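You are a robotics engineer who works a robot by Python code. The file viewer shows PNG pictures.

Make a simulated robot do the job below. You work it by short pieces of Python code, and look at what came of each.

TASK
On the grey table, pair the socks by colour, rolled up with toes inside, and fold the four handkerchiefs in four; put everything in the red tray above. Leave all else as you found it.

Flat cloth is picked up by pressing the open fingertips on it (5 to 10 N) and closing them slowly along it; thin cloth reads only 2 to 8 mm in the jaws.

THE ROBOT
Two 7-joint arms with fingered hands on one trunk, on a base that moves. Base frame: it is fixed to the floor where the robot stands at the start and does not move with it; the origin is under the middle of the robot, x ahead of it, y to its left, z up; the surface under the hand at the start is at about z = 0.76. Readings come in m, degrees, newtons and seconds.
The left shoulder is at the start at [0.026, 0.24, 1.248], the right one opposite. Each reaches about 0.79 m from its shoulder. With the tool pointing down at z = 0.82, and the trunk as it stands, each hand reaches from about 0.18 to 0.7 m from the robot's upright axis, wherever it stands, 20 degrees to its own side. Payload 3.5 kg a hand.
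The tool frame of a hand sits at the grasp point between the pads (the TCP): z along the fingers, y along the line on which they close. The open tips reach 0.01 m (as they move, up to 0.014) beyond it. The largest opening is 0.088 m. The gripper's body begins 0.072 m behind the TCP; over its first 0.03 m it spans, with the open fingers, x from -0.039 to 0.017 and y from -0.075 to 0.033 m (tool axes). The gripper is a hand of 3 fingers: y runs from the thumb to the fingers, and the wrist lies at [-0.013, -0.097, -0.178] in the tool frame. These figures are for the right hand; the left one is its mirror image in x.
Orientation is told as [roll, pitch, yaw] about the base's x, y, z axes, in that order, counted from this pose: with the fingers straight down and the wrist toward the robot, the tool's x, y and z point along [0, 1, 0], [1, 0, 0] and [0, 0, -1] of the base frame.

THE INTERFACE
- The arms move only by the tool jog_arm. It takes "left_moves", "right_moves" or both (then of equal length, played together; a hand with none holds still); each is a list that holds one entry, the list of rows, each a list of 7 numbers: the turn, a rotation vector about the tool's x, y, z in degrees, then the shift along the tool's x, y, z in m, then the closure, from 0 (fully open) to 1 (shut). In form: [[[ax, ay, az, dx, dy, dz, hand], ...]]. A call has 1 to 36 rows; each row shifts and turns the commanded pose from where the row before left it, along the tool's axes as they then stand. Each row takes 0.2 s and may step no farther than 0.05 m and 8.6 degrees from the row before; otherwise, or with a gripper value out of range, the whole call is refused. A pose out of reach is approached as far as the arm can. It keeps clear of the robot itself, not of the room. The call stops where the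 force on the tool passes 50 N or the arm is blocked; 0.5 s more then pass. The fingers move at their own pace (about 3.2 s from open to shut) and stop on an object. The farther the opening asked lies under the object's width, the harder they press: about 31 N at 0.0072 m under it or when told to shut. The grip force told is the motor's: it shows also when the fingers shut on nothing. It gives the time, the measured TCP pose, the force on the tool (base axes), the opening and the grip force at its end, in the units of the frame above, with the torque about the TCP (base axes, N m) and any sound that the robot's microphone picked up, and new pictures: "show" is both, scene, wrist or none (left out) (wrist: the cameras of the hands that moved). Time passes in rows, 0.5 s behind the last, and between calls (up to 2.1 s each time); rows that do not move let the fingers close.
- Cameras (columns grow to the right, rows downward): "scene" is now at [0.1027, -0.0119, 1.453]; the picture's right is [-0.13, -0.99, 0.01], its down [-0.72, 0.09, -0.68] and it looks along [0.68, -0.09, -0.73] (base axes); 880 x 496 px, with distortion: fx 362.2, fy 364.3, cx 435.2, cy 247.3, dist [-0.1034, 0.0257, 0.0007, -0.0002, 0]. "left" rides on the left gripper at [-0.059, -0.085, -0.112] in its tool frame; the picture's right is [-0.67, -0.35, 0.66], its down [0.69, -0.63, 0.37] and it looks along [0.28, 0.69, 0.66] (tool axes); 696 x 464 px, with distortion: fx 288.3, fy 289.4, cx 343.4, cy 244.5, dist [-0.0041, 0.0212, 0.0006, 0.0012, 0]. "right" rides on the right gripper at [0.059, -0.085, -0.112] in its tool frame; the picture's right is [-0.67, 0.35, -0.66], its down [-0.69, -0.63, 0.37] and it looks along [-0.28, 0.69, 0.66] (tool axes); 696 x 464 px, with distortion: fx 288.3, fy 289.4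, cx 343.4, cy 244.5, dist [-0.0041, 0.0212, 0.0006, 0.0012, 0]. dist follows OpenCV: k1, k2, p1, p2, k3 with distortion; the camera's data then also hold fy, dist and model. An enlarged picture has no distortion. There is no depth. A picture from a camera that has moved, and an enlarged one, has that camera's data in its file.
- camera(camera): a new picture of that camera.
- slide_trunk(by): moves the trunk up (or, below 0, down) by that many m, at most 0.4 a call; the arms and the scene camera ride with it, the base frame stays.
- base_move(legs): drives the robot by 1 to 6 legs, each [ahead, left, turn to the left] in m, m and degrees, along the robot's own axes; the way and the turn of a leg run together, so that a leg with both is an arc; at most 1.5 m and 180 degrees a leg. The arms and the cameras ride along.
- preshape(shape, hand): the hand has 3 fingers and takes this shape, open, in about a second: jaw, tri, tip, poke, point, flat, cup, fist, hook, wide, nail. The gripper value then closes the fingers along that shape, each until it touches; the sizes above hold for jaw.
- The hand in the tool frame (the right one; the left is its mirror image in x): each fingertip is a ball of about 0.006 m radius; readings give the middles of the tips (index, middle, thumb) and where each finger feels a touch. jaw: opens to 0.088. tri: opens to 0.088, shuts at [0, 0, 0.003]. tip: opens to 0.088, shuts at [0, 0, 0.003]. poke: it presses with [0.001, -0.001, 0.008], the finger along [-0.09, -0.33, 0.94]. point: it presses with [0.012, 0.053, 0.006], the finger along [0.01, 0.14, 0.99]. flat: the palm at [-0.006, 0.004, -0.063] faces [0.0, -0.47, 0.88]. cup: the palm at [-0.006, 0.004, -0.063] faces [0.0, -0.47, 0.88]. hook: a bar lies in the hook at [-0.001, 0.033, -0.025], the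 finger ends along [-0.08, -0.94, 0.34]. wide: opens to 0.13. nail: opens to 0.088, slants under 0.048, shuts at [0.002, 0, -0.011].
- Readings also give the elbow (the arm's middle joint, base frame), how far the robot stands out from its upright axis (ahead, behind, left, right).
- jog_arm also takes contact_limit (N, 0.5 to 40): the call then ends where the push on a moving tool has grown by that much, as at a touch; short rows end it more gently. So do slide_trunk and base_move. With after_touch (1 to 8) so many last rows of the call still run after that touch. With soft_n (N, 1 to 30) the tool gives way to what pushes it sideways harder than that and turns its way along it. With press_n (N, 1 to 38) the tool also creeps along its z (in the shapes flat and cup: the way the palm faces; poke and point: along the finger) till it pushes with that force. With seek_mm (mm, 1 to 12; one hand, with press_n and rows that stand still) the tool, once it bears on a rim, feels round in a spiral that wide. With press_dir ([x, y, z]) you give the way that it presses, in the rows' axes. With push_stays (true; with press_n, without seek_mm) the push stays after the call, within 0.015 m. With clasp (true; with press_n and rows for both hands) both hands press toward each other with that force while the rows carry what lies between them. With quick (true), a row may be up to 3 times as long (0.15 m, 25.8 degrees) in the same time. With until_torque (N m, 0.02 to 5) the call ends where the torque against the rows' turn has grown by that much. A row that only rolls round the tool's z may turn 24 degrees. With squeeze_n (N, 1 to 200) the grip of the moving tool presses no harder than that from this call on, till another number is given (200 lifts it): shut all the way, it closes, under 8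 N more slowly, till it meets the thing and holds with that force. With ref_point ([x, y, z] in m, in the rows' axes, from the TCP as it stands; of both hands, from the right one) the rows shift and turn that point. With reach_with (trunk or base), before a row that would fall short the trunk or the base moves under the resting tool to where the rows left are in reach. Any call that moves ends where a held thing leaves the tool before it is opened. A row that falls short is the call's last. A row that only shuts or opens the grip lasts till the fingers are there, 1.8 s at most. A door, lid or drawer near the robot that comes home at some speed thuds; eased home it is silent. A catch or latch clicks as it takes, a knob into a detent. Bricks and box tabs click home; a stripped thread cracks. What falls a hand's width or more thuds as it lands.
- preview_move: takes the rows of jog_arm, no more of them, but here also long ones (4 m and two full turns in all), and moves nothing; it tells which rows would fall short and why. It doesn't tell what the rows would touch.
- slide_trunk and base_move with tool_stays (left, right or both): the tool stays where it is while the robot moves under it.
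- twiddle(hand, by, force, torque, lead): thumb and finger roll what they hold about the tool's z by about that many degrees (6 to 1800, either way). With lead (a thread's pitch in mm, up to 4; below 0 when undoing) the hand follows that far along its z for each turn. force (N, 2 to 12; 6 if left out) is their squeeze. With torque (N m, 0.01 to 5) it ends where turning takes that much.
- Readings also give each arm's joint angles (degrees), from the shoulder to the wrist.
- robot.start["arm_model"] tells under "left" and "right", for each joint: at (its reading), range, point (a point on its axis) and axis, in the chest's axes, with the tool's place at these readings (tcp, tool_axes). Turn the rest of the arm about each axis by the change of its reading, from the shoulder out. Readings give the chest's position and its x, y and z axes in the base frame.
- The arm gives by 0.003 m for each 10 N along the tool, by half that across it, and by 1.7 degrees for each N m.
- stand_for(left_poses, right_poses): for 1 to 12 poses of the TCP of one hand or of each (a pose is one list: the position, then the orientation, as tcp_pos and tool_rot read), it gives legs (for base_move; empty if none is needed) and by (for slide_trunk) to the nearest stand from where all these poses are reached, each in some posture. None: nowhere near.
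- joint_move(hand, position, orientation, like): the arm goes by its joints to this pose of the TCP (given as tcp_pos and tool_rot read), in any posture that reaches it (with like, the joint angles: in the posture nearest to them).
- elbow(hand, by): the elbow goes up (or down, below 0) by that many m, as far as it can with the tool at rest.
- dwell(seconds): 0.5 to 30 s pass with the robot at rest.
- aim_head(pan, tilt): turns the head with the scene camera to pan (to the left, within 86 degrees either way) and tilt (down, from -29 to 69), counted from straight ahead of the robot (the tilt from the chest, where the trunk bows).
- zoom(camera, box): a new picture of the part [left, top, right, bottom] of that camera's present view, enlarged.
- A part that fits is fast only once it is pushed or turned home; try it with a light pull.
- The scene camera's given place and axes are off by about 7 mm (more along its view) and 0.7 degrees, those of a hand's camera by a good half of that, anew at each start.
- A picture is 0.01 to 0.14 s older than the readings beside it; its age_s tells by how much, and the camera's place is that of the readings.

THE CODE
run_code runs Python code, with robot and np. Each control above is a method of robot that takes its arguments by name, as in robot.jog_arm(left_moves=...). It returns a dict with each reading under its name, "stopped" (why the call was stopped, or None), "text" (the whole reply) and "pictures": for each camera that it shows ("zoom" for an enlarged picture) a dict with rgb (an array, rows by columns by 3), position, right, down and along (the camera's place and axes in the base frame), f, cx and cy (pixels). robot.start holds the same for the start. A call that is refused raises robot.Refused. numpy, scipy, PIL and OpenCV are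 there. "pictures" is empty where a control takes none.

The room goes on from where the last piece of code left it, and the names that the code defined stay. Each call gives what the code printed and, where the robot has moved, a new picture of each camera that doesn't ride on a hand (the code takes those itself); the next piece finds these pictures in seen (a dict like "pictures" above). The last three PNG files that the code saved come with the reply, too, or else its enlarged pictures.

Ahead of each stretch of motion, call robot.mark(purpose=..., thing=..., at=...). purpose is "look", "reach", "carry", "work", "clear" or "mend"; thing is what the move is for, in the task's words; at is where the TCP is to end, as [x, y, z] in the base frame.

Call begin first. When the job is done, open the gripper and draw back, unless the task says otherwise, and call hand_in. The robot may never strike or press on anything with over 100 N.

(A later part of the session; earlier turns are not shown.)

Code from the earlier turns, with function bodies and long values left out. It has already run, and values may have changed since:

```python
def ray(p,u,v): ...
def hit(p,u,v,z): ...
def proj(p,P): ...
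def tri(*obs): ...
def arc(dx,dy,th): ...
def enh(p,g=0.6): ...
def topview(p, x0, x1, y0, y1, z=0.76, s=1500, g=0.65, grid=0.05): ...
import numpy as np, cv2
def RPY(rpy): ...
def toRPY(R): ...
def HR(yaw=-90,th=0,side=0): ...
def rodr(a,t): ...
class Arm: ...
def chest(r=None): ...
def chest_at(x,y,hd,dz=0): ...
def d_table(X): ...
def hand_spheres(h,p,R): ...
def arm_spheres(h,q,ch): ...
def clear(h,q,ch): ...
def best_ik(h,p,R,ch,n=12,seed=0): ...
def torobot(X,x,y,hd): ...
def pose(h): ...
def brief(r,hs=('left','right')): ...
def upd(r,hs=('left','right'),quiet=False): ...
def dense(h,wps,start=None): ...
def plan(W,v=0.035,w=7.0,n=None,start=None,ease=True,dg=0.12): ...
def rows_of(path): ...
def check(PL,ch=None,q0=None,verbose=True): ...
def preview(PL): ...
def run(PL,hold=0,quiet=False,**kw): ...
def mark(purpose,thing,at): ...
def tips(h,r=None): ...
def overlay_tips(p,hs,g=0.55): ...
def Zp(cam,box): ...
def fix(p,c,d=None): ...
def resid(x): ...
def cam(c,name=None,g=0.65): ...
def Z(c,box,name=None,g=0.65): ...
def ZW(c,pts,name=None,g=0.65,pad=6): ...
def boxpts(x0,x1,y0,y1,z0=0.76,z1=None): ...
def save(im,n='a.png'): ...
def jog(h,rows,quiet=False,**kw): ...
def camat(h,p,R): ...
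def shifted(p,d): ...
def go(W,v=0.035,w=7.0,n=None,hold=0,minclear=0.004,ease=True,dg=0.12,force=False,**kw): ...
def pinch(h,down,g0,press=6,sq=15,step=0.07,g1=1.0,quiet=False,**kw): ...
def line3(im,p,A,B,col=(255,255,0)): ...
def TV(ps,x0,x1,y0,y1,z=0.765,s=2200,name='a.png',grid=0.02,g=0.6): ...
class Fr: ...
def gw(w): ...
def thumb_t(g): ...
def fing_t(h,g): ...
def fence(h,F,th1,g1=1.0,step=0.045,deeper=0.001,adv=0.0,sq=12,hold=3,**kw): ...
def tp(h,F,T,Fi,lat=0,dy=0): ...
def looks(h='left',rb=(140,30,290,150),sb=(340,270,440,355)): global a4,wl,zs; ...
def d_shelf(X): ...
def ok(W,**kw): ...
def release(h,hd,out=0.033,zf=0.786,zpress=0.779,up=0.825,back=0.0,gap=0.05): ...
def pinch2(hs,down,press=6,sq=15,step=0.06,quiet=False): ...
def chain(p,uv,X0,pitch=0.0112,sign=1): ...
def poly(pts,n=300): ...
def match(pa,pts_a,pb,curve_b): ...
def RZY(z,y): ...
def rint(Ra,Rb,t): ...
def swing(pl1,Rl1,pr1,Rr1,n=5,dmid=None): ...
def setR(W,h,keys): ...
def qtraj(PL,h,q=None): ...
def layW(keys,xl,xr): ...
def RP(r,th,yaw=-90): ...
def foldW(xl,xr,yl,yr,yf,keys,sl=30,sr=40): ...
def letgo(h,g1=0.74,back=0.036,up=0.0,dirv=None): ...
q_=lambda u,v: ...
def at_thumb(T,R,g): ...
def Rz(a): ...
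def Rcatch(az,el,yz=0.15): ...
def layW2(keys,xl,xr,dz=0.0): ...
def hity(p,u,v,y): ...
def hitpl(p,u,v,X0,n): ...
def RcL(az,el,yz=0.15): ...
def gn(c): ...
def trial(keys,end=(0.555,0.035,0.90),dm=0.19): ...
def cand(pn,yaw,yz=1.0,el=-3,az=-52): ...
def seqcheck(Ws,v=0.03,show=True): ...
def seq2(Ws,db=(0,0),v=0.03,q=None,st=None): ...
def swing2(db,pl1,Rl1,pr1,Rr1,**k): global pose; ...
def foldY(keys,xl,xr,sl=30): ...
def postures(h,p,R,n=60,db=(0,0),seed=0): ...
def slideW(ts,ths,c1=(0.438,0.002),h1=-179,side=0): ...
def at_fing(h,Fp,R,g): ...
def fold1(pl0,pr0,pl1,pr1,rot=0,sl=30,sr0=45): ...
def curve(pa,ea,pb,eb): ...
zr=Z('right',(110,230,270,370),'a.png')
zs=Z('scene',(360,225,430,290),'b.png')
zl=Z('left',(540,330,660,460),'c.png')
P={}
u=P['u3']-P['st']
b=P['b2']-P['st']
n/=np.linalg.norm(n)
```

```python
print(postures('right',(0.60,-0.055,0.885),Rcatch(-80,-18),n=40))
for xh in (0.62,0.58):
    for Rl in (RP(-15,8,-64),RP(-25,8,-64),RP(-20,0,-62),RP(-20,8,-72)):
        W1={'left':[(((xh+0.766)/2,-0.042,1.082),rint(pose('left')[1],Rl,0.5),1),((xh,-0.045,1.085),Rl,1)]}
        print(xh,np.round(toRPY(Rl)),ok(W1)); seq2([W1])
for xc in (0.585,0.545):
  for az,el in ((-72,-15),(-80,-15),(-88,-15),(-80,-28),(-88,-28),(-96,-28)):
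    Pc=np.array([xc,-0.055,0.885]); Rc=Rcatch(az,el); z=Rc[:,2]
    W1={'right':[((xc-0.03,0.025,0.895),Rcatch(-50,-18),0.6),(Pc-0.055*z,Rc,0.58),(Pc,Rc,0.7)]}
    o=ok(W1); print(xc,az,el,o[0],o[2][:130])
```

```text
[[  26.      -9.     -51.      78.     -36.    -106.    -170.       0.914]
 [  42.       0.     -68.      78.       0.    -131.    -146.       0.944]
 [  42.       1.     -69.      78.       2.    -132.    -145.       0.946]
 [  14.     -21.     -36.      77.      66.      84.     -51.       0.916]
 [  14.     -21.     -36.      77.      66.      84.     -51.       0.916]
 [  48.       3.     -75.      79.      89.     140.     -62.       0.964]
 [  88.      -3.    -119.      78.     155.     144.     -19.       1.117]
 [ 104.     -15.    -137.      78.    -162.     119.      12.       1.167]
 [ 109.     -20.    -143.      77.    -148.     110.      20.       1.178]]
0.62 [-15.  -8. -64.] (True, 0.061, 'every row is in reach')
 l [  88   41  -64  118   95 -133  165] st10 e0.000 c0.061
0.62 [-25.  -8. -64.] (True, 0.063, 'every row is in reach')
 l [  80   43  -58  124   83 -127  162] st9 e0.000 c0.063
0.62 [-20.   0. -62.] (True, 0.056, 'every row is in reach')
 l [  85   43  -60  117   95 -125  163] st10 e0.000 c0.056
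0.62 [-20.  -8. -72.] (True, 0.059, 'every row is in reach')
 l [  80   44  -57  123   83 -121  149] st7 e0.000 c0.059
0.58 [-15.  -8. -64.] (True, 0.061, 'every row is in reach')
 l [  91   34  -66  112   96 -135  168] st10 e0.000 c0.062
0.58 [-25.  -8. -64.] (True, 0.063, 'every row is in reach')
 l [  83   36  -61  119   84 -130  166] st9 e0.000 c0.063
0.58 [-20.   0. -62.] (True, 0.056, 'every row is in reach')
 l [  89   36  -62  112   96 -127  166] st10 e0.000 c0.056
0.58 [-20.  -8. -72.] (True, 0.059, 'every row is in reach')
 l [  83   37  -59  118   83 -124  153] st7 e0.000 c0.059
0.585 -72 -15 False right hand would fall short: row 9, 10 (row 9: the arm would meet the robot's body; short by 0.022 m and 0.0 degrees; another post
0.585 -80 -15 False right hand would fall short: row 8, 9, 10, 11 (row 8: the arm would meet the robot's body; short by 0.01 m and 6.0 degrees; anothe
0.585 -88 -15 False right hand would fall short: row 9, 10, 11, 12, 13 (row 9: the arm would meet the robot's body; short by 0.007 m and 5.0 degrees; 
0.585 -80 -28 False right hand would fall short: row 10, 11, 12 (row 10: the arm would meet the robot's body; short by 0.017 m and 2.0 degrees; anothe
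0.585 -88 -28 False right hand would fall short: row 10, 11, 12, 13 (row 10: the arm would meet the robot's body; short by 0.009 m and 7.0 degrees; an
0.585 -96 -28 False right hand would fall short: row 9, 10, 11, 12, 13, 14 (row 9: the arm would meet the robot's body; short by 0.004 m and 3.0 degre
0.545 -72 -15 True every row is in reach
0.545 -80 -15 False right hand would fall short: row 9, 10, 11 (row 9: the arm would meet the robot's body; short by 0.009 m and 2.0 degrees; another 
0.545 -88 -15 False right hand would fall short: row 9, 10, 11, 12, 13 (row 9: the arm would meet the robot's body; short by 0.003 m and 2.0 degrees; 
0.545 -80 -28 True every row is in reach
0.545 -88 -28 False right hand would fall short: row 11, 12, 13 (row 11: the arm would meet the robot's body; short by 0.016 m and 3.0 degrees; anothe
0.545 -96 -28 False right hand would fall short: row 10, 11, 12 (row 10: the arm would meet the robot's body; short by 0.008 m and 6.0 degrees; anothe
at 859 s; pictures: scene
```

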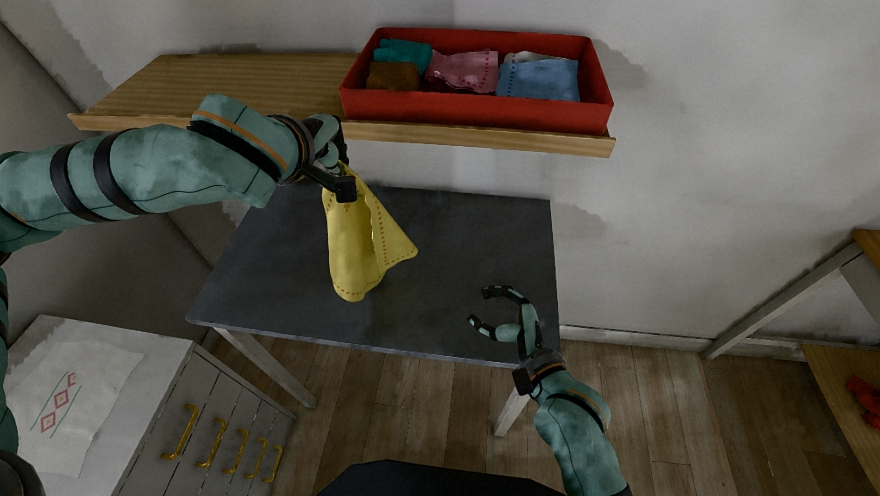

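```python
Rl=RP(-10,6,-62); xh=0.55
for az,el in ((-75,-12),(-80,-12),(-85,-15)):
    Pc=np.array([xh-0.037,-0.056,0.885]); Rc=Rcatch(az,el); z=Rc[:,2]
    W1={'left':[(((xh+0.766)/2,-0.045,1.083),rint(pose('left')[1],Rl,0.5),1),((xh,-0.045,1.085),Rl,1)],'right':[((0.51,0.035,0.895),Rcatch(-48,-16),0.6),(Pc-0.075*z,Rc,0.58)]}
    W2={'right':[(Pc,Rc,0.7)]}
    o=ok(W1); o2=ok({'right':W1['right']+W2['right']}); print(az,el,o,o2[0]); seq2([W1,W2])
for Rl_ in (RP(-20,4,-62),RP(-20,6,-66)):
    W1={'left':[(((xh+0.766)/2,-0.045,1.083),rint(pose('left')[1],Rl_,0.5),1),((xh,-0.045,1.085),Rl_,1)]}; print(ok(W1)); seq2([W1])
```

```text
-75 -12 (True, 0.059, 'every row is in reach') True
 l [  98   27  -70  102  104 -136  170] st9 e0.000 c0.059 r [-20 -21 -29 108 -95 -41 165] st52 e0.000 c0.107
 r [ -2 -21 -22  93 -89 -48 168] st7 e0.000 c0.090
-80 -12 (True, 0.059, 'every row is in reach') False
 l [  98   27  -70  102  104 -136  170] st10 e0.000 c0.059 r [-16 -19 -33 105 -90 -56 170] st55 e0.001 c0.107
 r [  0 -21 -23  91 -85 -57 170] st6 e0.005 c0.094
-85 -15 (True, 0.059, 'every row is in reach') False
 l [  98   27  -70  102  104 -136  170] st10 e0.000 c0.059 r [-14 -21 -35 103 -86 -66 169] st52 e0.000 c0.107
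 r [  3 -21 -25  90 -78 -68 170] st7 e0.005 c0.101
(True, 0.06, 'every row is in reach')
 l [  91   30  -64  109   94 -131  170] st9 e0.000 c0.060
(True, 0.06, 'every row is in reach')
 l [  89   30  -63  111   90 -130  164] st8 e0.000 c0.060
at 859 s; pictures: scene
```

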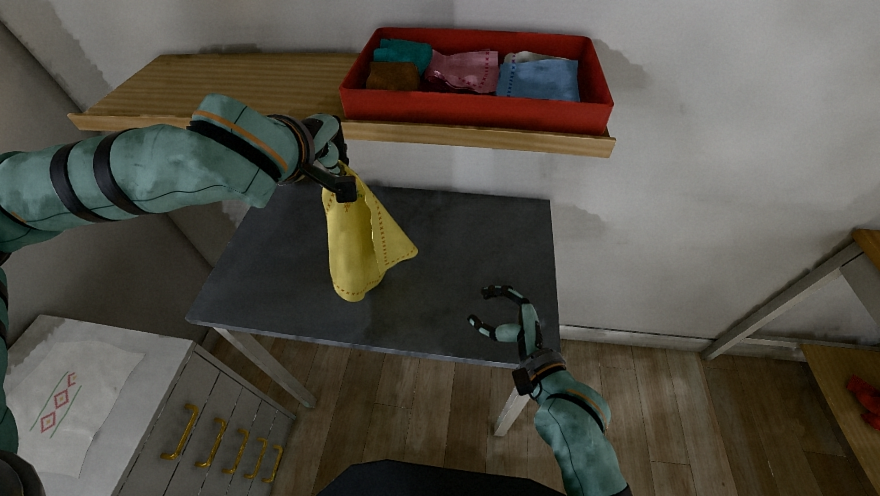

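```python
Rl=RP(-12,8,-63); xh=0.555
Pc=np.array([xh-0.037,-0.056,0.885]); Rc=Rcatch(-73,-15); z=Rc[:,2]
W1={'left':[((0.70,-0.042,1.082),rint(pose('left')[1],Rl,0.3),1),((0.62,-0.045,1.084),rint(pose('left')[1],Rl,0.7),1),((xh,-0.045,1.085),Rl,1)],
    'right':[((0.53,0.04,0.893),Rcatch(-40,-20),0.6),((0.505,0.035,0.902),Rcatch(-58,-18),0.58),(Pc-0.08*z,Rc,0.56)]}
print(ok(W1,v=0.022,w=5))
mark('reach','yellow handkerchief',Pc-0.08*z)
r=go(W1,v=0.022,w=5,hold=5)
Bh=[(0.44,-0.06,0.80),(0.62,-0.06,0.80),(0.44,-0.06,0.98),(0.62,-0.06,0.98)]
zs=ZW('scene',Bh,'a.png'); pr=cam('right','b.png'); pl=cam('left','c.png')
```

```text
(True, 0.061, 'every row is in reach')
L p [0.5537, -0.0448, 1.0843] rot [-11.8, -8.0, -62.9] F [-0.6, -1.7, -2.8] w 0.0 gf 15.1 q [98.4, 29.1, -71.5, 106.1, 101.3, -133.7, 170.5]
R p [0.4941, 0.0181, 0.9052] rot [74.9, -7.6, -160.8] F [-0.9, -0.6, 3.0] w 0.0381 gf 0.0 q [-4.1, 2.6, -43.5, 113.3, -58.0, -75.5, 166.0]
  > left joints allow a turn about the tool's z of: [200.0, 0.0]
  > right joints allow a turn about the tool's z of: [10.0, -290.0]
at 866 s; pictures: scene, a.png, b.png, c.png
```

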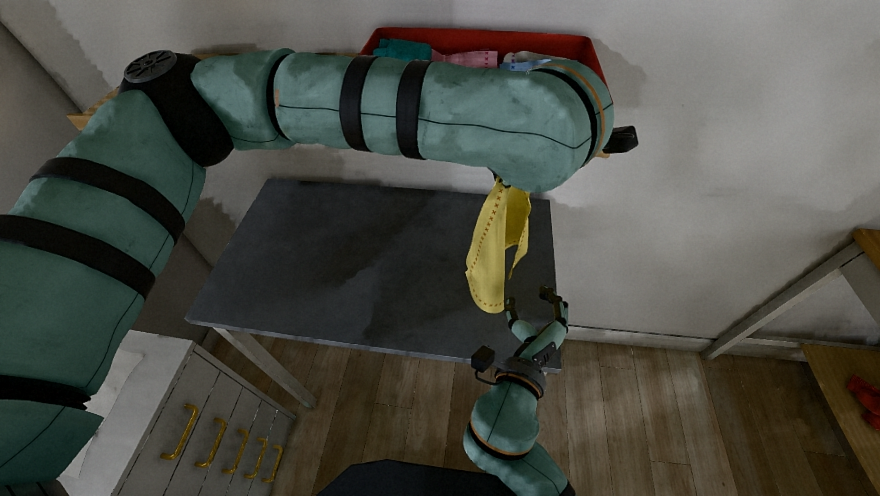

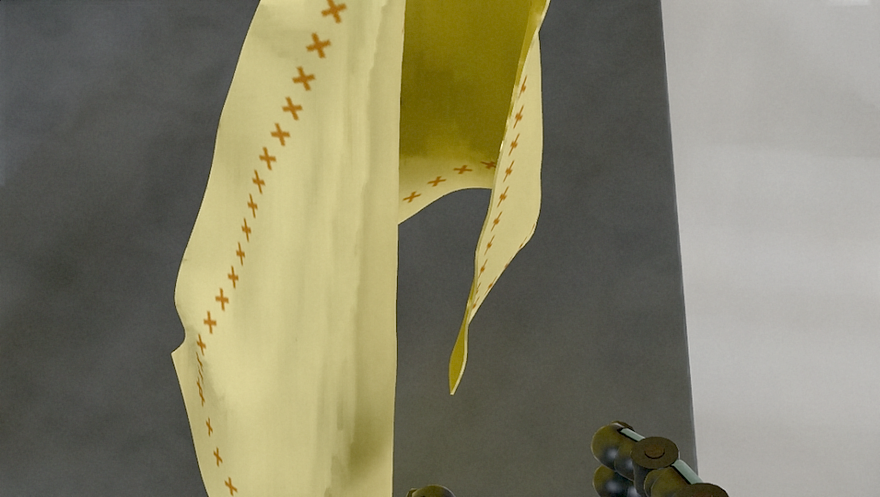

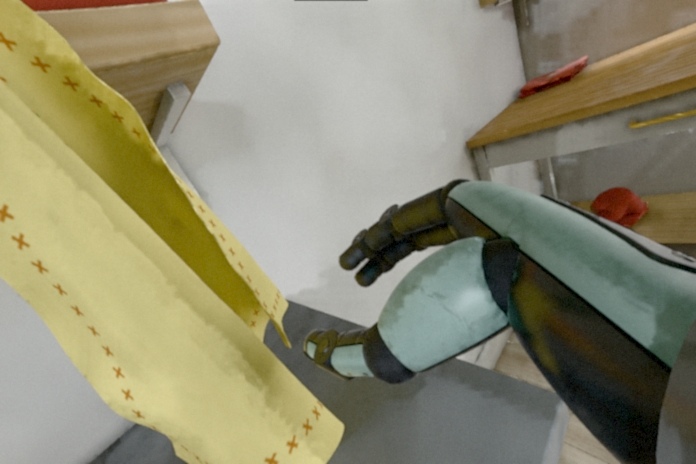

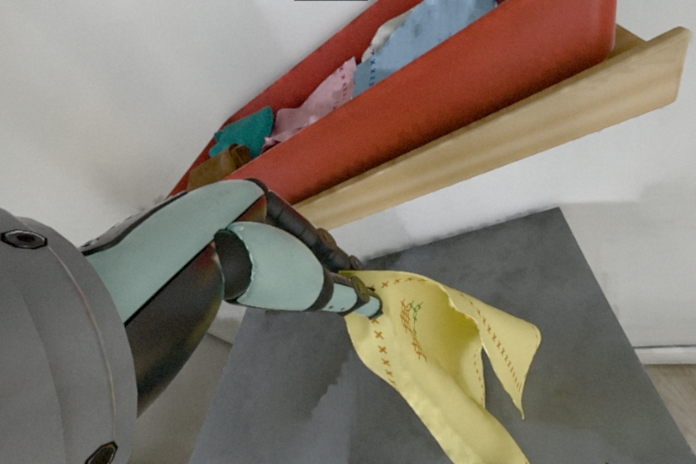

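```python
zr=Z('right',(225,265,335,365),'a.png'); zl=Z('left',(465,340,565,440),'b.png'); zs=Z('scene',(490,235,540,290),'c.png')
print(tri((pr,291,348),(pl,523,419)))
```

```text
(array([ 0.5161, -0.0299,  0.8746]), [0.0001, 0.0001])
at 866 s; pictures: a.png, b.png, c.png
```

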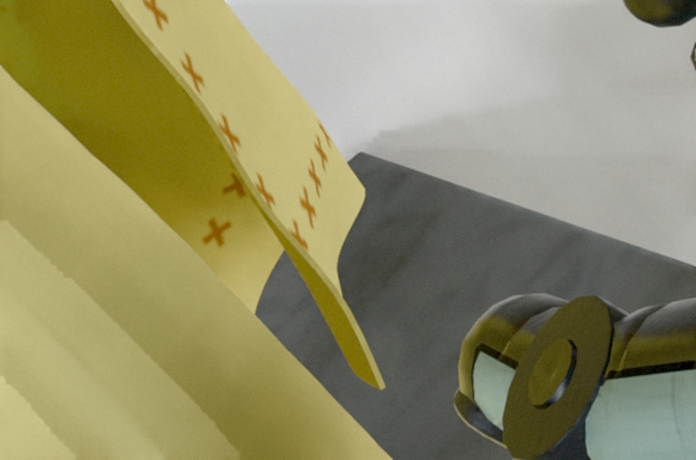

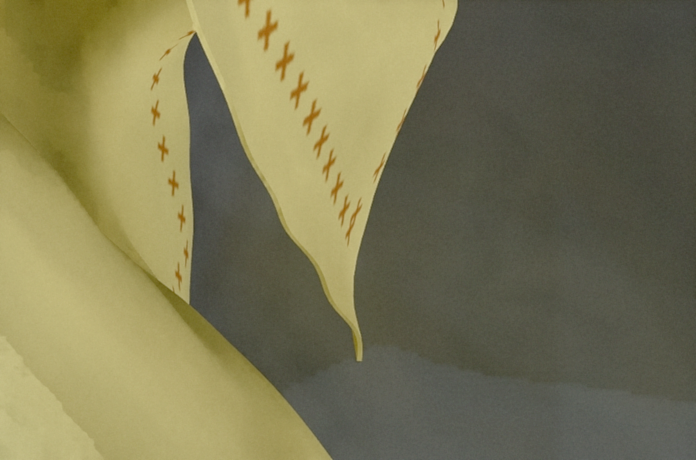

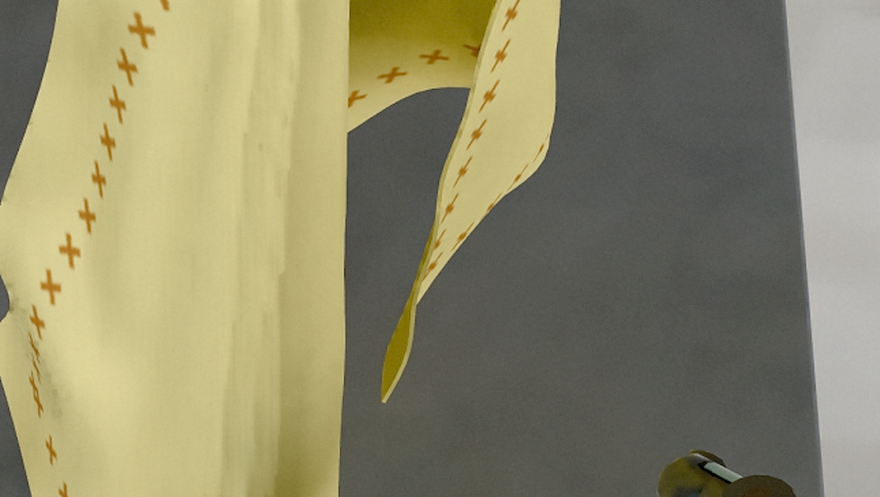

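```python
st_,e=tri((zr,300,240),(zl,353,220)); print('st',st_.round(4),e)
tp_,e=tri((zr,383,388),(zl,359,360)); print('tip',tp_.round(4),e)
print('u1',tri((zr,264,191),(zl,344,210)),'b1',tri((zr,308,209),(zl,378,167)))
# main fold silhouette in the scene view at the stitch's height
for z_ in (0.89,0.86,0.83):
    print(z_,[hit(zs,345,v_,z_).round(3) for v_ in (150,300,480)])
print(tips('right').round(4)); p,R=pose('right'); print('stitch in tool',((st_-p)@R).round(4),'tip',((tp_-p)@R).round(4))
```

```text
st [ 0.5128 -0.0492  0.8918] [0.0009, 0.0009]
tip [ 0.5192 -0.0294  0.8762] [0.0008, 0.0008]
u1 (array([ 0.513 , -0.0483,  0.9016]), [0.0007, 0.0007]) b1 (array([ 0.5069, -0.0587,  0.8902]), [0.0008, 0.0008])
0.89 [array([ 0.53 , -0.076,  0.89 ]), array([ 0.529, -0.041,  0.89 ]), array([ 0.529, -0.002,  0.89 ])]
0.86 [array([ 0.527, -0.1  ,  0.86 ]), array([ 0.526, -0.063,  0.86 ]), array([ 0.525, -0.022,  0.86 ])]
0.83 [array([ 0.523, -0.124,  0.83 ]), array([ 0.522, -0.085,  0.83 ]), array([ 0.522, -0.041,  0.83 ])]
[[0.4725 0.0061 0.9129]
 [0.4696 0.0092 0.8996]
 [0.5183 0.0241 0.9014]]
stitch in tool [0.0047 0.0026 0.0709] tip [-0.0129 -0.0118  0.0584]
at 866 s; pictures: none, as the robot has not moved
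```

```python
for (u_,v_) in ((100,175),(258,318),(390,458)):
    o,d=ray(zr,u_,v_); print(o.round(3),[(o+d*(y_-o[1])/d[1]).round(3) for y_ in (0.0,-0.02,-0.04)])
Rc=Rcatch(-74,-13)
W2={'right':[at_thumb((0.5195,-0.006,0.895),Rc,0.6),at_thumb((0.5275,-0.028,0.892),Rc,0.64),at_thumb((0.527,-0.046,0.890),Rc,0.70)]}
print(ok(W2),[w[0].round(4) for w in W2['right']])
```

```text
[0.553 0.133 0.979] [array([0.535, 0.   , 0.934]), array([ 0.532, -0.02 ,  0.928]), array([ 0.53 , -0.04 ,  0.921])]
[0.553 0.133 0.979] [array([0.531, 0.   , 0.911]), array([ 0.528, -0.02 ,  0.901]), array([ 0.524, -0.04 ,  0.891])]
[0.553 0.133 0.979] [array([0.528, 0.   , 0.887]), array([ 0.525, -0.02 ,  0.874]), array([ 0.521, -0.04 ,  0.86 ])]
(True, 0.102, 'every row is in reach') [array([ 0.4963, -0.0109,  0.8989]), array([ 0.5059, -0.0324,  0.8957]), array([ 0.5079, -0.0496,  0.8933])]
at 866 s; pictures: scene
```

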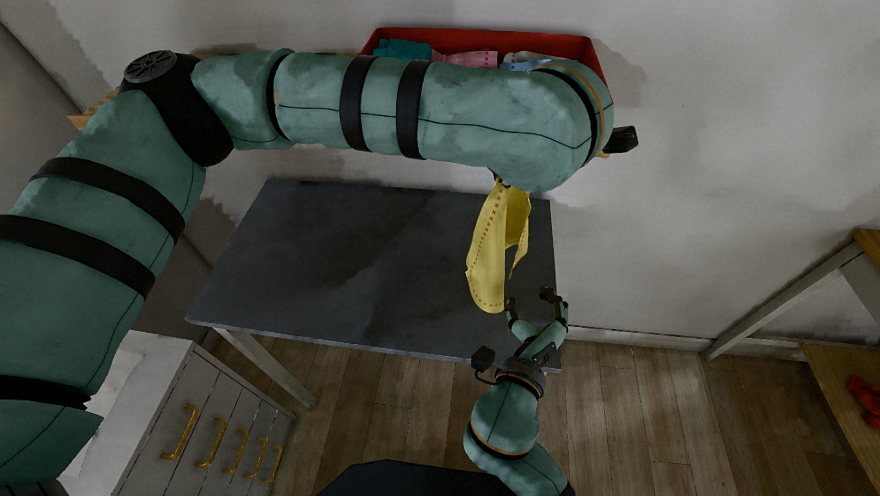

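```python
mark('reach','yellow handkerchief',W2['right'][-1][0])
r=go(W2,v=0.012,w=5,dg=0.06,hold=2)
zr=Z('right',(270,220,420,370),'a.png'); zl=Z('left',(455,340,575,460),'b.png'); zs=Z('scene',(485,235,545,295),'c.png')
print(tips('right').round(4))
```

```text
R p [0.5077, -0.0501, 0.894] rot [76.9, -8.0, -162.3] F [-0.1, -1.1, 3.5] w 0.0256 gf 0.1 q [7.8, -0.9, -38.6, 98.6, -57.1, -75.2, 172.1]
  > right joints allow a turn about the tool's z of: [10.0, -260.0]
[[ 0.4925 -0.0587  0.9006]
 [ 0.4889 -0.0577  0.8869]
 [ 0.5275 -0.0467  0.8899]]
at 869 s; pictures: scene, a.png, b.png, c.png
```

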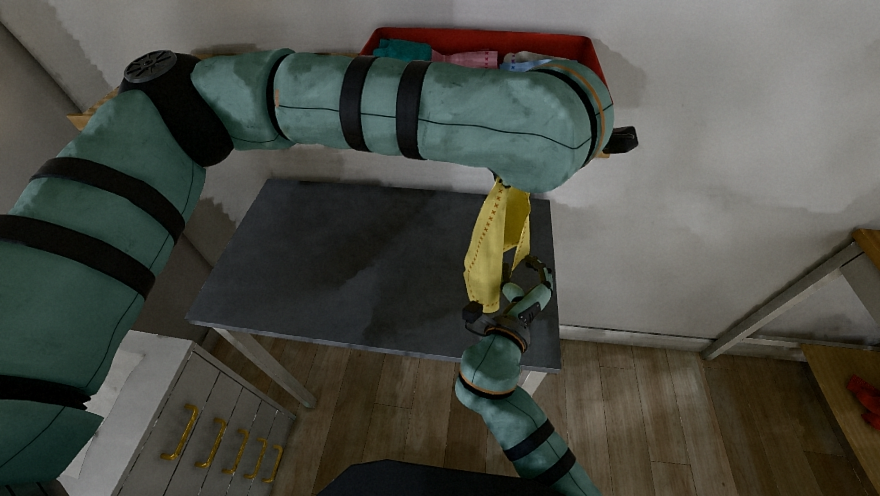

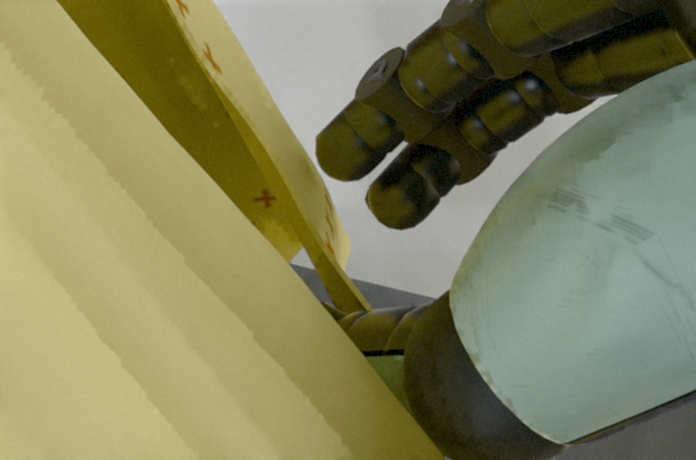

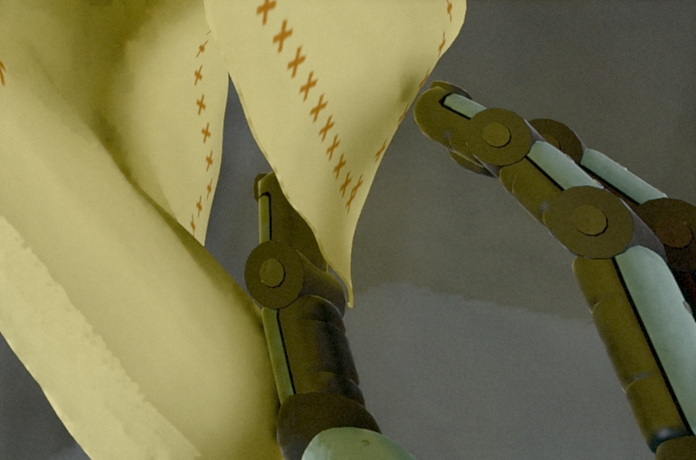

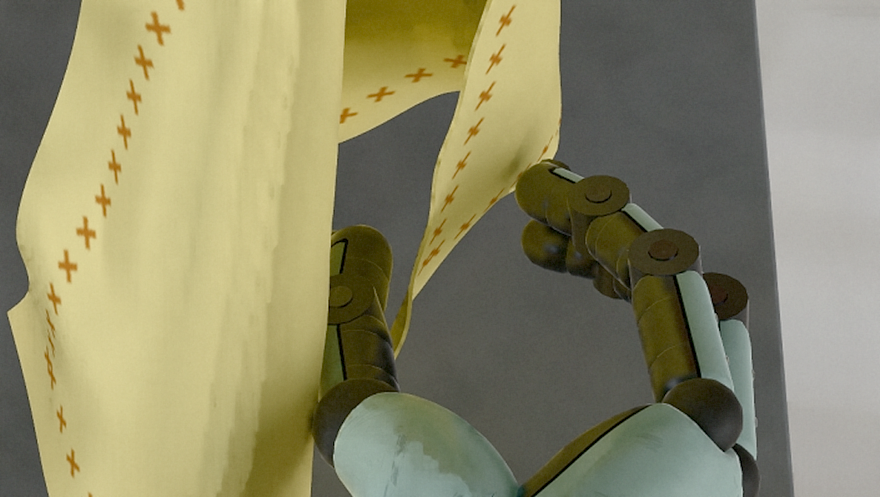

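```python
p,R=pose('right')
mark('reach','yellow handkerchief',p+[0.003,0.002,-0.002])
r=go({'right':[(p+[0.003,0.002,-0.002],R,1.0)]},v=0.003,dg=0.075,ease=False,hold=2,squeeze_n=15)
print(r['right_fingertips'])
zr=Z('right',(270,220,420,370),'a.png'); zl=Z('left',(455,340,575,460),'b.png'); zs=Z('scene',(485,235,545,295),'c.png')
xr=0.406; xl=xr+0.208
Ws=swing((xl,0,1.035),RP(-30,8,-95),(xr,0,1.035),RP(45,5,-85),n=6,dmid=0.195)
print(np.linalg.norm(pose('left')[0]-pose('right')[0]),ok(Ws)); seq2([{h:[Ws[h][i]] for h in Ws} for i in range(6)])
```

```text
R p [0.5109, -0.0482, 0.8919] rot [76.8, -8.0, -162.3] F [0.2, -1.4, 2.7] w 0.0052 gf 15.1 q [7.6, -1.3, -38.9, 98.1, -57.6, -75.3, 172.6]
  > right joints allow a turn about the tool's z of: [10.0, -260.0]
[[0.0046, 0.0063, 0.003], [-0.0087, 0.0041, 0.0007], [0.0007, -0.0023, -0.0002]]
0.1971523776169083 (True, 0.061, 'every row is in reach')
 l [  92   34  -67  114   94 -129  163] st3 e0.000 c0.061 r [  3   7 -35 112 -46 -61 150] st8 e0.000 c0.101
 l [  86   39  -63  120   87 -123  155] st3 e0.000 c0.066 r [  5  21 -32 123 -23 -59 134] st9 e0.000 c0.124
 l [  79   43  -58  126   80 -115  145] st4 e0.000 c0.069 r [  9  37 -30 130   1 -58 126] st9 e0.000 c0.125
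 l [  72   47  -55  129   73 -105  135] st4 e0.000 c0.071 r [ 15  55 -29 133  22 -52 120] st8 e0.000 c0.106
 l [ 66  50 -53 131  67 -94 125] st4 e0.000 c0.072 r [ 25  73 -32 133  41 -39 110] st7 e0.000 c0.093
 l [ 60  53 -51 132  61 -82 115] st5 e0.000 c0.075 r [ 45  88 -48 129  73 -25  82] st11 e0.000 c0.087
at 875 s; pictures: scene, a.png, b.png, c.png
```

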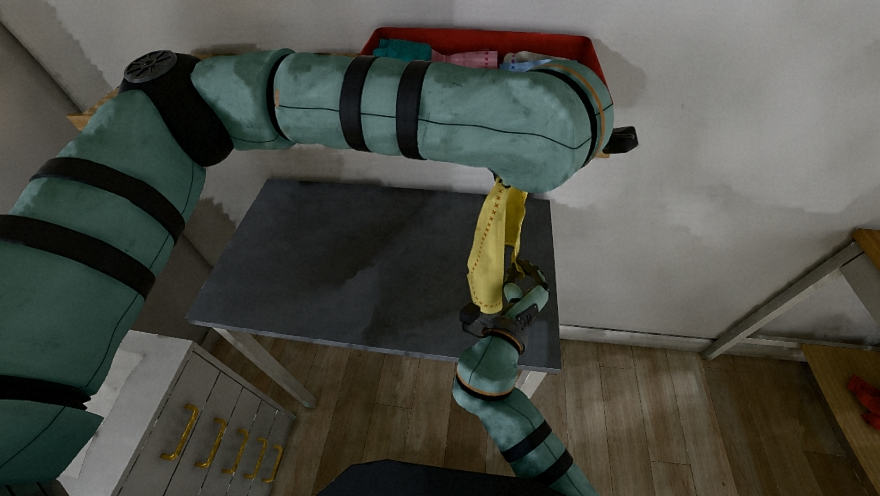

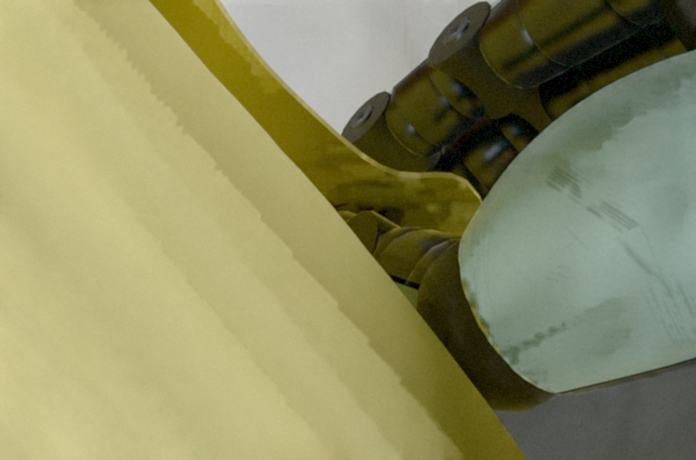

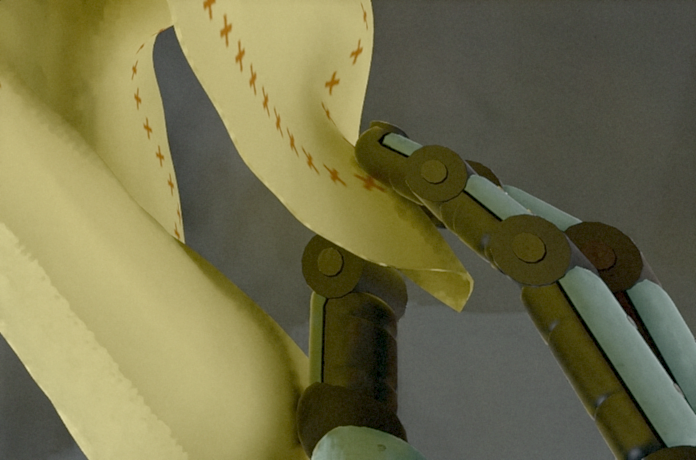

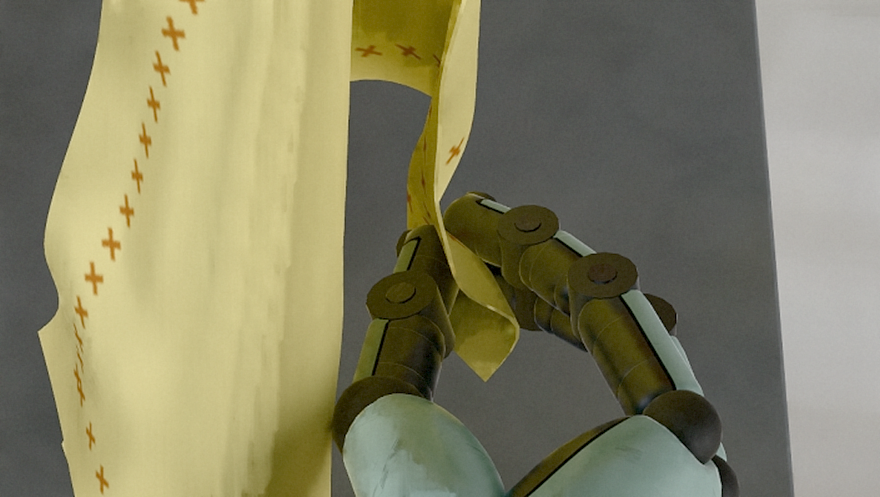

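```python
xr=0.407; xl=xr+0.206
Ws=swing((xl,0,1.035),RP(-30,8,-95),(xr,0,1.035),RP(45,5,-85),n=6,dmid=0.193)
mark('work','yellow handkerchief',(xr,0,1.035))
r=go(Ws,v=0.025,w=6,hold=3)
Bh=[(0.36,0,0.74),(0.68,0,0.74),(0.36,0,1.07),(0.68,0,1.07)]
zs=ZW('scene',Bh,'a.png'); pr=cam('right','b.png'); pl=cam('left','c.png')
```

```text
L p [0.6126, -0.0003, 1.035] rot [-30.1, -8.1, -95.1] F [-2.4, -1.9, -1.4] w 0.0 gf 14.6 q [59.0, 52.4, -49.7, 132.6, 61.7, -82.5, 114.8]
R p [0.4078, 0.0002, 1.0345] rot [45.0, -4.8, -85.0] F [1.1, 1.1, 1.4] w 0.005 gf 14.8 q [49.5, 89.2, -53.2, 130.2, 70.6, -24.1, 84.8]
  > left joints allow a turn about the tool's z of: [50.0, -40.0]
  > right joints allow a turn about the tool's z of: [120.0, 0.0]
at 881 s; pictures: scene, a.png, b.png, c.png
```

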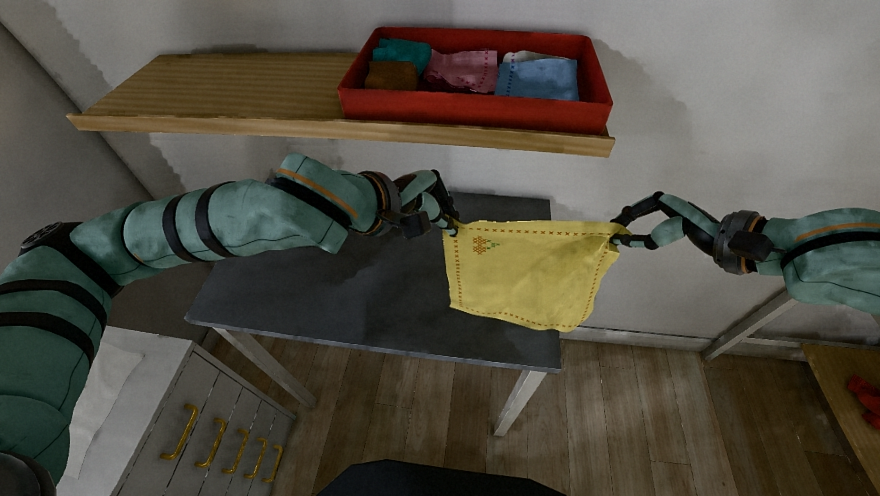

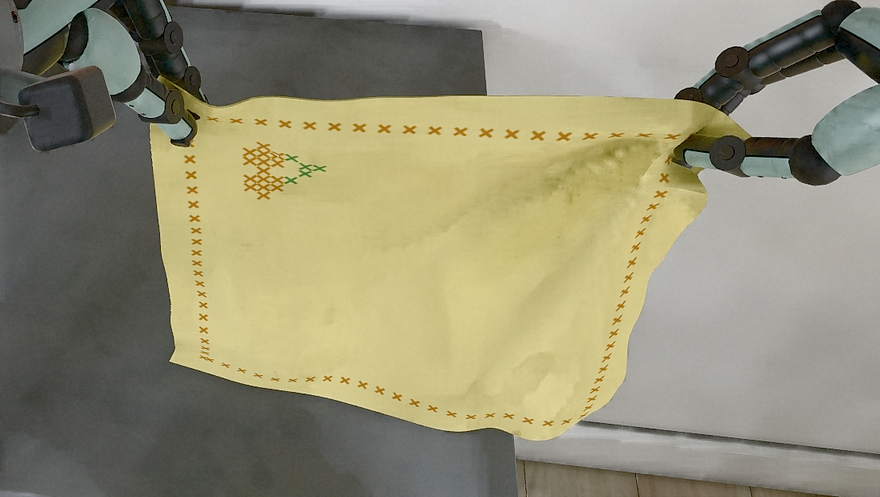

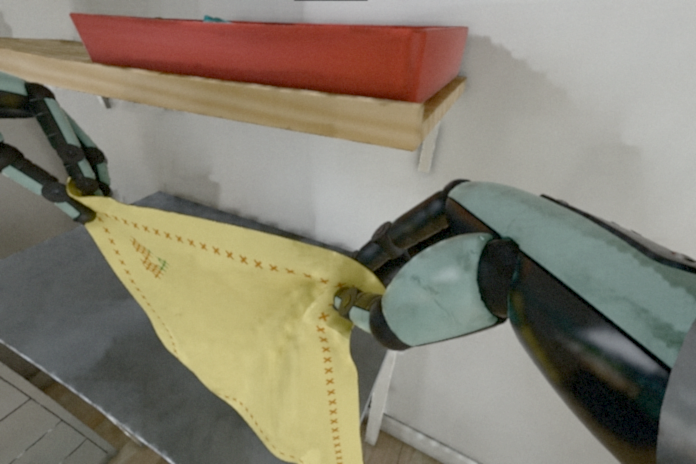

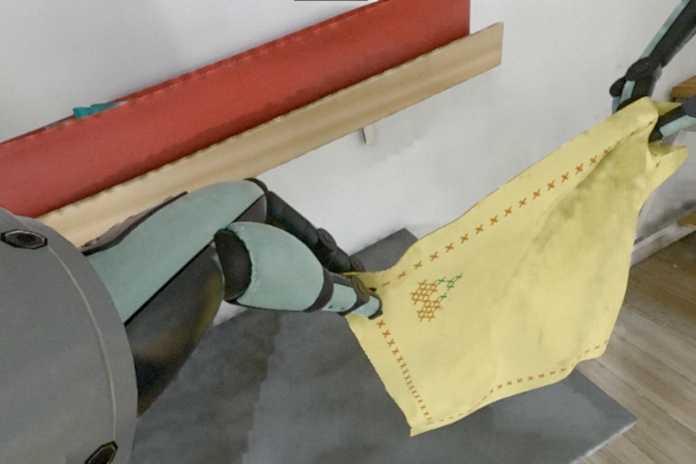

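```python
zs=Z('scene',(520,285,610,345),'a.png'); zl=Z('left',(520,290,640,410),'b.png'); zr=Z('right',(290,240,410,360),'c.png')
```

```text
at 881 s; pictures: a.png, b.png, c.png
```

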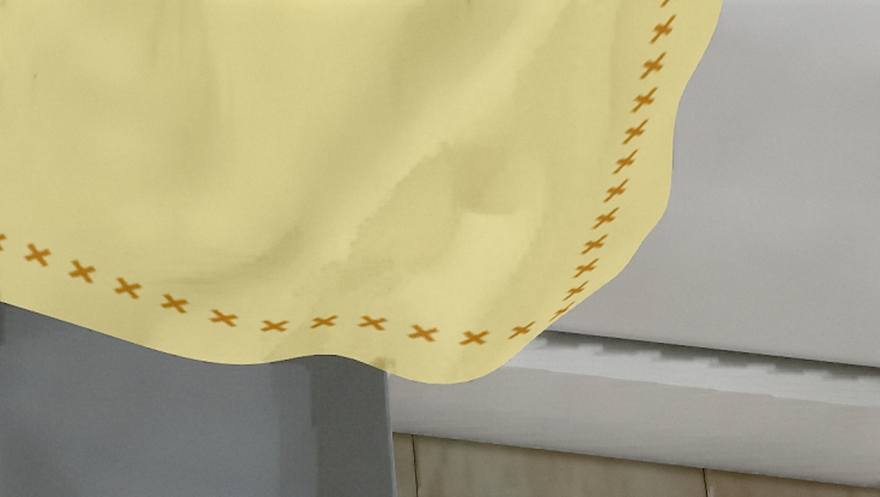

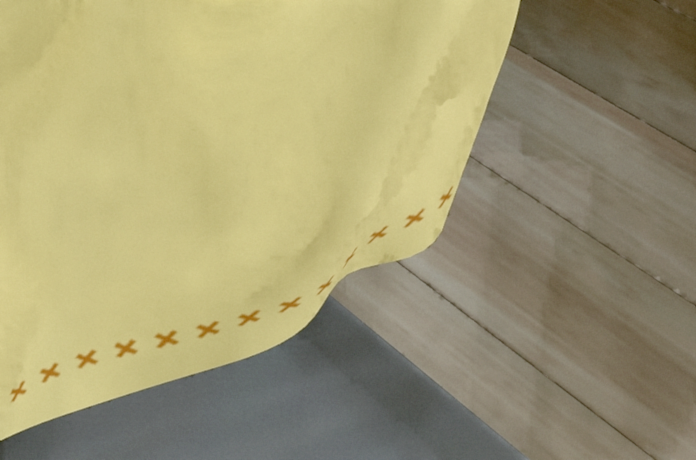

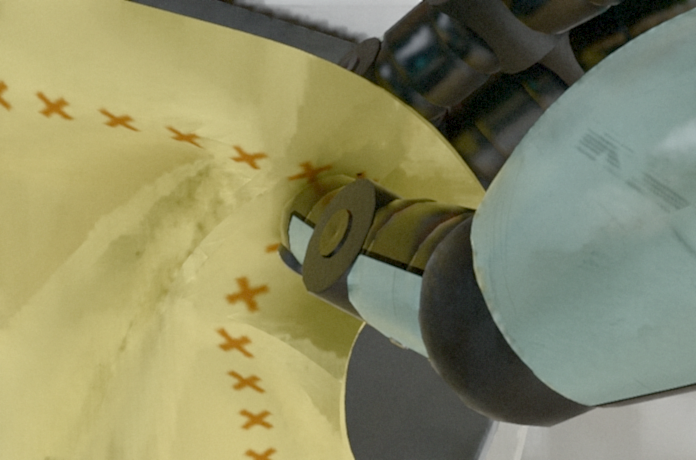

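```python
zs1=Z('scene',(440,280,590,345),'a.png'); zl1=Z('left',(400,330,620,460),'b.png'); zr1=Z('right',(140,310,380,464),'c.png')
```

```text
at 881 s; pictures: a.png, b.png, c.png
```

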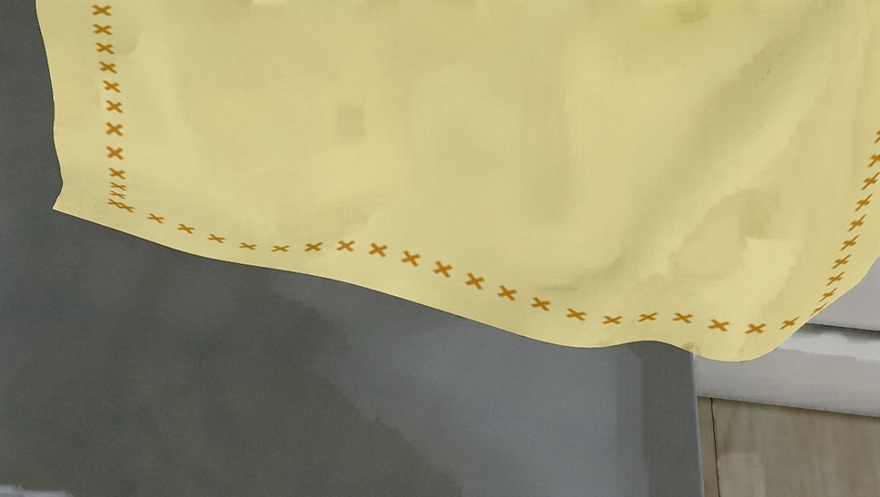

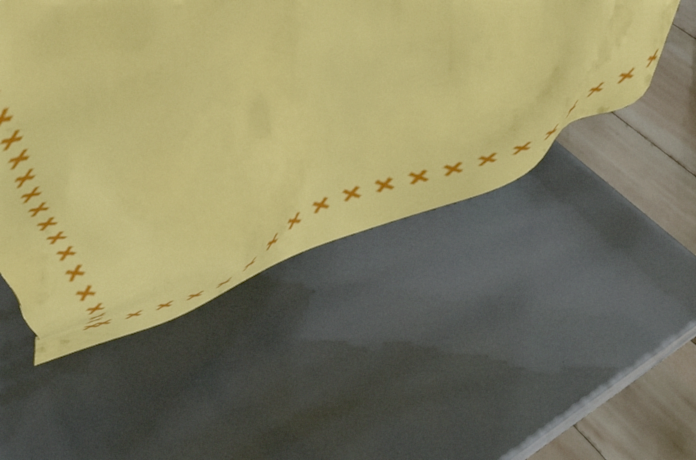

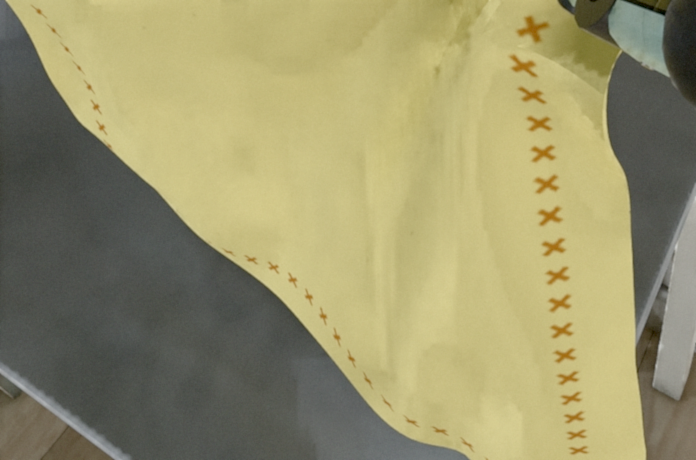

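```python
for k,(a,b) in {'Ltip':((52,209),(35,366)),'Lst':((121,206),(97,325)),'3':((216,238),(195,296)),'6':((313,247),(272,241)),'9':((410,258),(352,193)),'12':((507,293),(453,168)),'14':((576,314),(521,148)),'16':((647,317),(573,108)),'18':((719,325),(626,75)),'19':((756,328),(652,58))}.items():
    X,e=tri((zs1,*a),(zl1,*b)); print(k,X.round(4),e)
keys=[(0.074,1.015,2,30,45),(0.079,0.985,-2,30,45),(0.042,0.962,-6,30,45),(-0.005,0.93,-6,30,45),(-0.055,0.902,-5,30,45),(-0.108,0.885,-4,30,45)]
Wl=layW2(keys,xl,xr); print(ok(Wl)); seq2([{h:[Wl[h][i]] for h in Wl} for i in range(6)])
```

```text
Ltip [ 0.616  -0.0038  0.8091] [0.001, 0.001]
Lst [0.5946 0.0009 0.8244] [0.001, 0.001]
3 [0.5654 0.009  0.826 ] [0.0008, 0.0008]
6 [0.5364 0.0085 0.8266] [0.0009, 0.0009]
9 [0.5084 0.0106 0.8303] [0.0008, 0.0008]
12 [0.481  0.0202 0.8335] [0.0007, 0.0007]
14 [0.4621 0.0257 0.8355] [0.0004, 0.0004]
16 [0.4428 0.0257 0.8389] [0.0006, 0.0006]
18 [0.4233 0.0264 0.8399] [0.0003, 0.0003]
19 [0.4134 0.0265 0.8405] [0.0001, 0.0001]
(True, 0.034, 'every row is in reach')
 l [  18  -20  -13  142   56 -146   81] st38 e0.002 c0.079 r [  6  65  -5 142  78 -59  82] st25 e0.002 c0.087
 l [  13  -18  -14  140   54 -141   78] st2 e0.001 c0.148 r [  4  57  -5 141  79 -66  80] st1 e0.002 c0.155
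 l [  18  -16   -9  130   55 -136   76] st3 e0.000 c0.120 r [ 11  56 -11 131  82 -67  78] st3 e0.000 c0.135
 l [  22   -9   -7  119   51 -120   69] st6 e0.000 c0.097 r [ 17  50 -16 119  81 -65  70] st5 e0.000 c0.117
 l [  27   -5   -6  106   47 -105   61] st6 e0.000 c0.075 r [ 23  45 -19 105  82 -62  60] st5 e0.000 c0.113
 l [ 34  -2  -4  92  45 -93  54] st5 e0.000 c0.034 r [ 30  40 -20  90  84 -60  50] st6 e0.000 c0.080
at 881 s; pictures: scene
```

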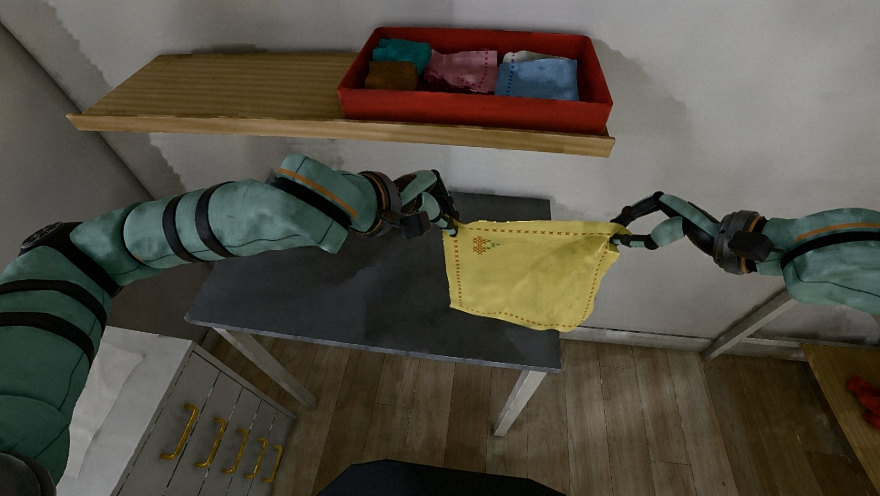

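```python
xr=0.407; xl=xr+0.206
keys=[(0.072,1.012,2,30,45),(0.076,0.98,-2,30,45),(0.042,0.958,-6,30,45),(-0.005,0.93,-6,30,45),(-0.055,0.902,-5,30,45),(-0.100,0.886,-4,30,45)]
Wl=layW2(keys,xl,xr,dz=-0.004); print(ok(Wl,v=0.022))
mark('work','yellow handkerchief',(xr,-0.10,0.886))
r=go(Wl,v=0.022,w=5,hold=2)
Bt=[(0.36,0.10,0.74),(0.68,0.10,0.74),(0.36,-0.13,0.9),(0.68,-0.13,0.9)]
zs=ZW('scene',Bt,'a.png'); pr=cam('right','b.png'); pl=cam('left','c.png')
```

```text
(True, 0.04, 'every row is in reach')
L p [0.614, -0.0998, 0.8898] rot [-29.8, 4.1, -92.1] F [0.6, 0.0, -0.6] w 0.0 gf 14.8 q [47.7, 33.9, -44.5, 95.8, 59.8, -69.2, 84.8]
R p [0.4068, -0.1001, 0.8867] rot [45.0, 3.9, -88.1] F [1.9, 2.3, 0.7] w 0.005 gf 15.2 q [56.4, 65.1, -71.9, 94.7, 91.7, -18.2, 54.0]
  > left joints allow a turn about the tool's z of: [120.0, -70.0]
  > right joints allow a turn about the tool's z of: [0.0, 0.0]
at 885 s; pictures: scene, a.png, b.png, c.png
```

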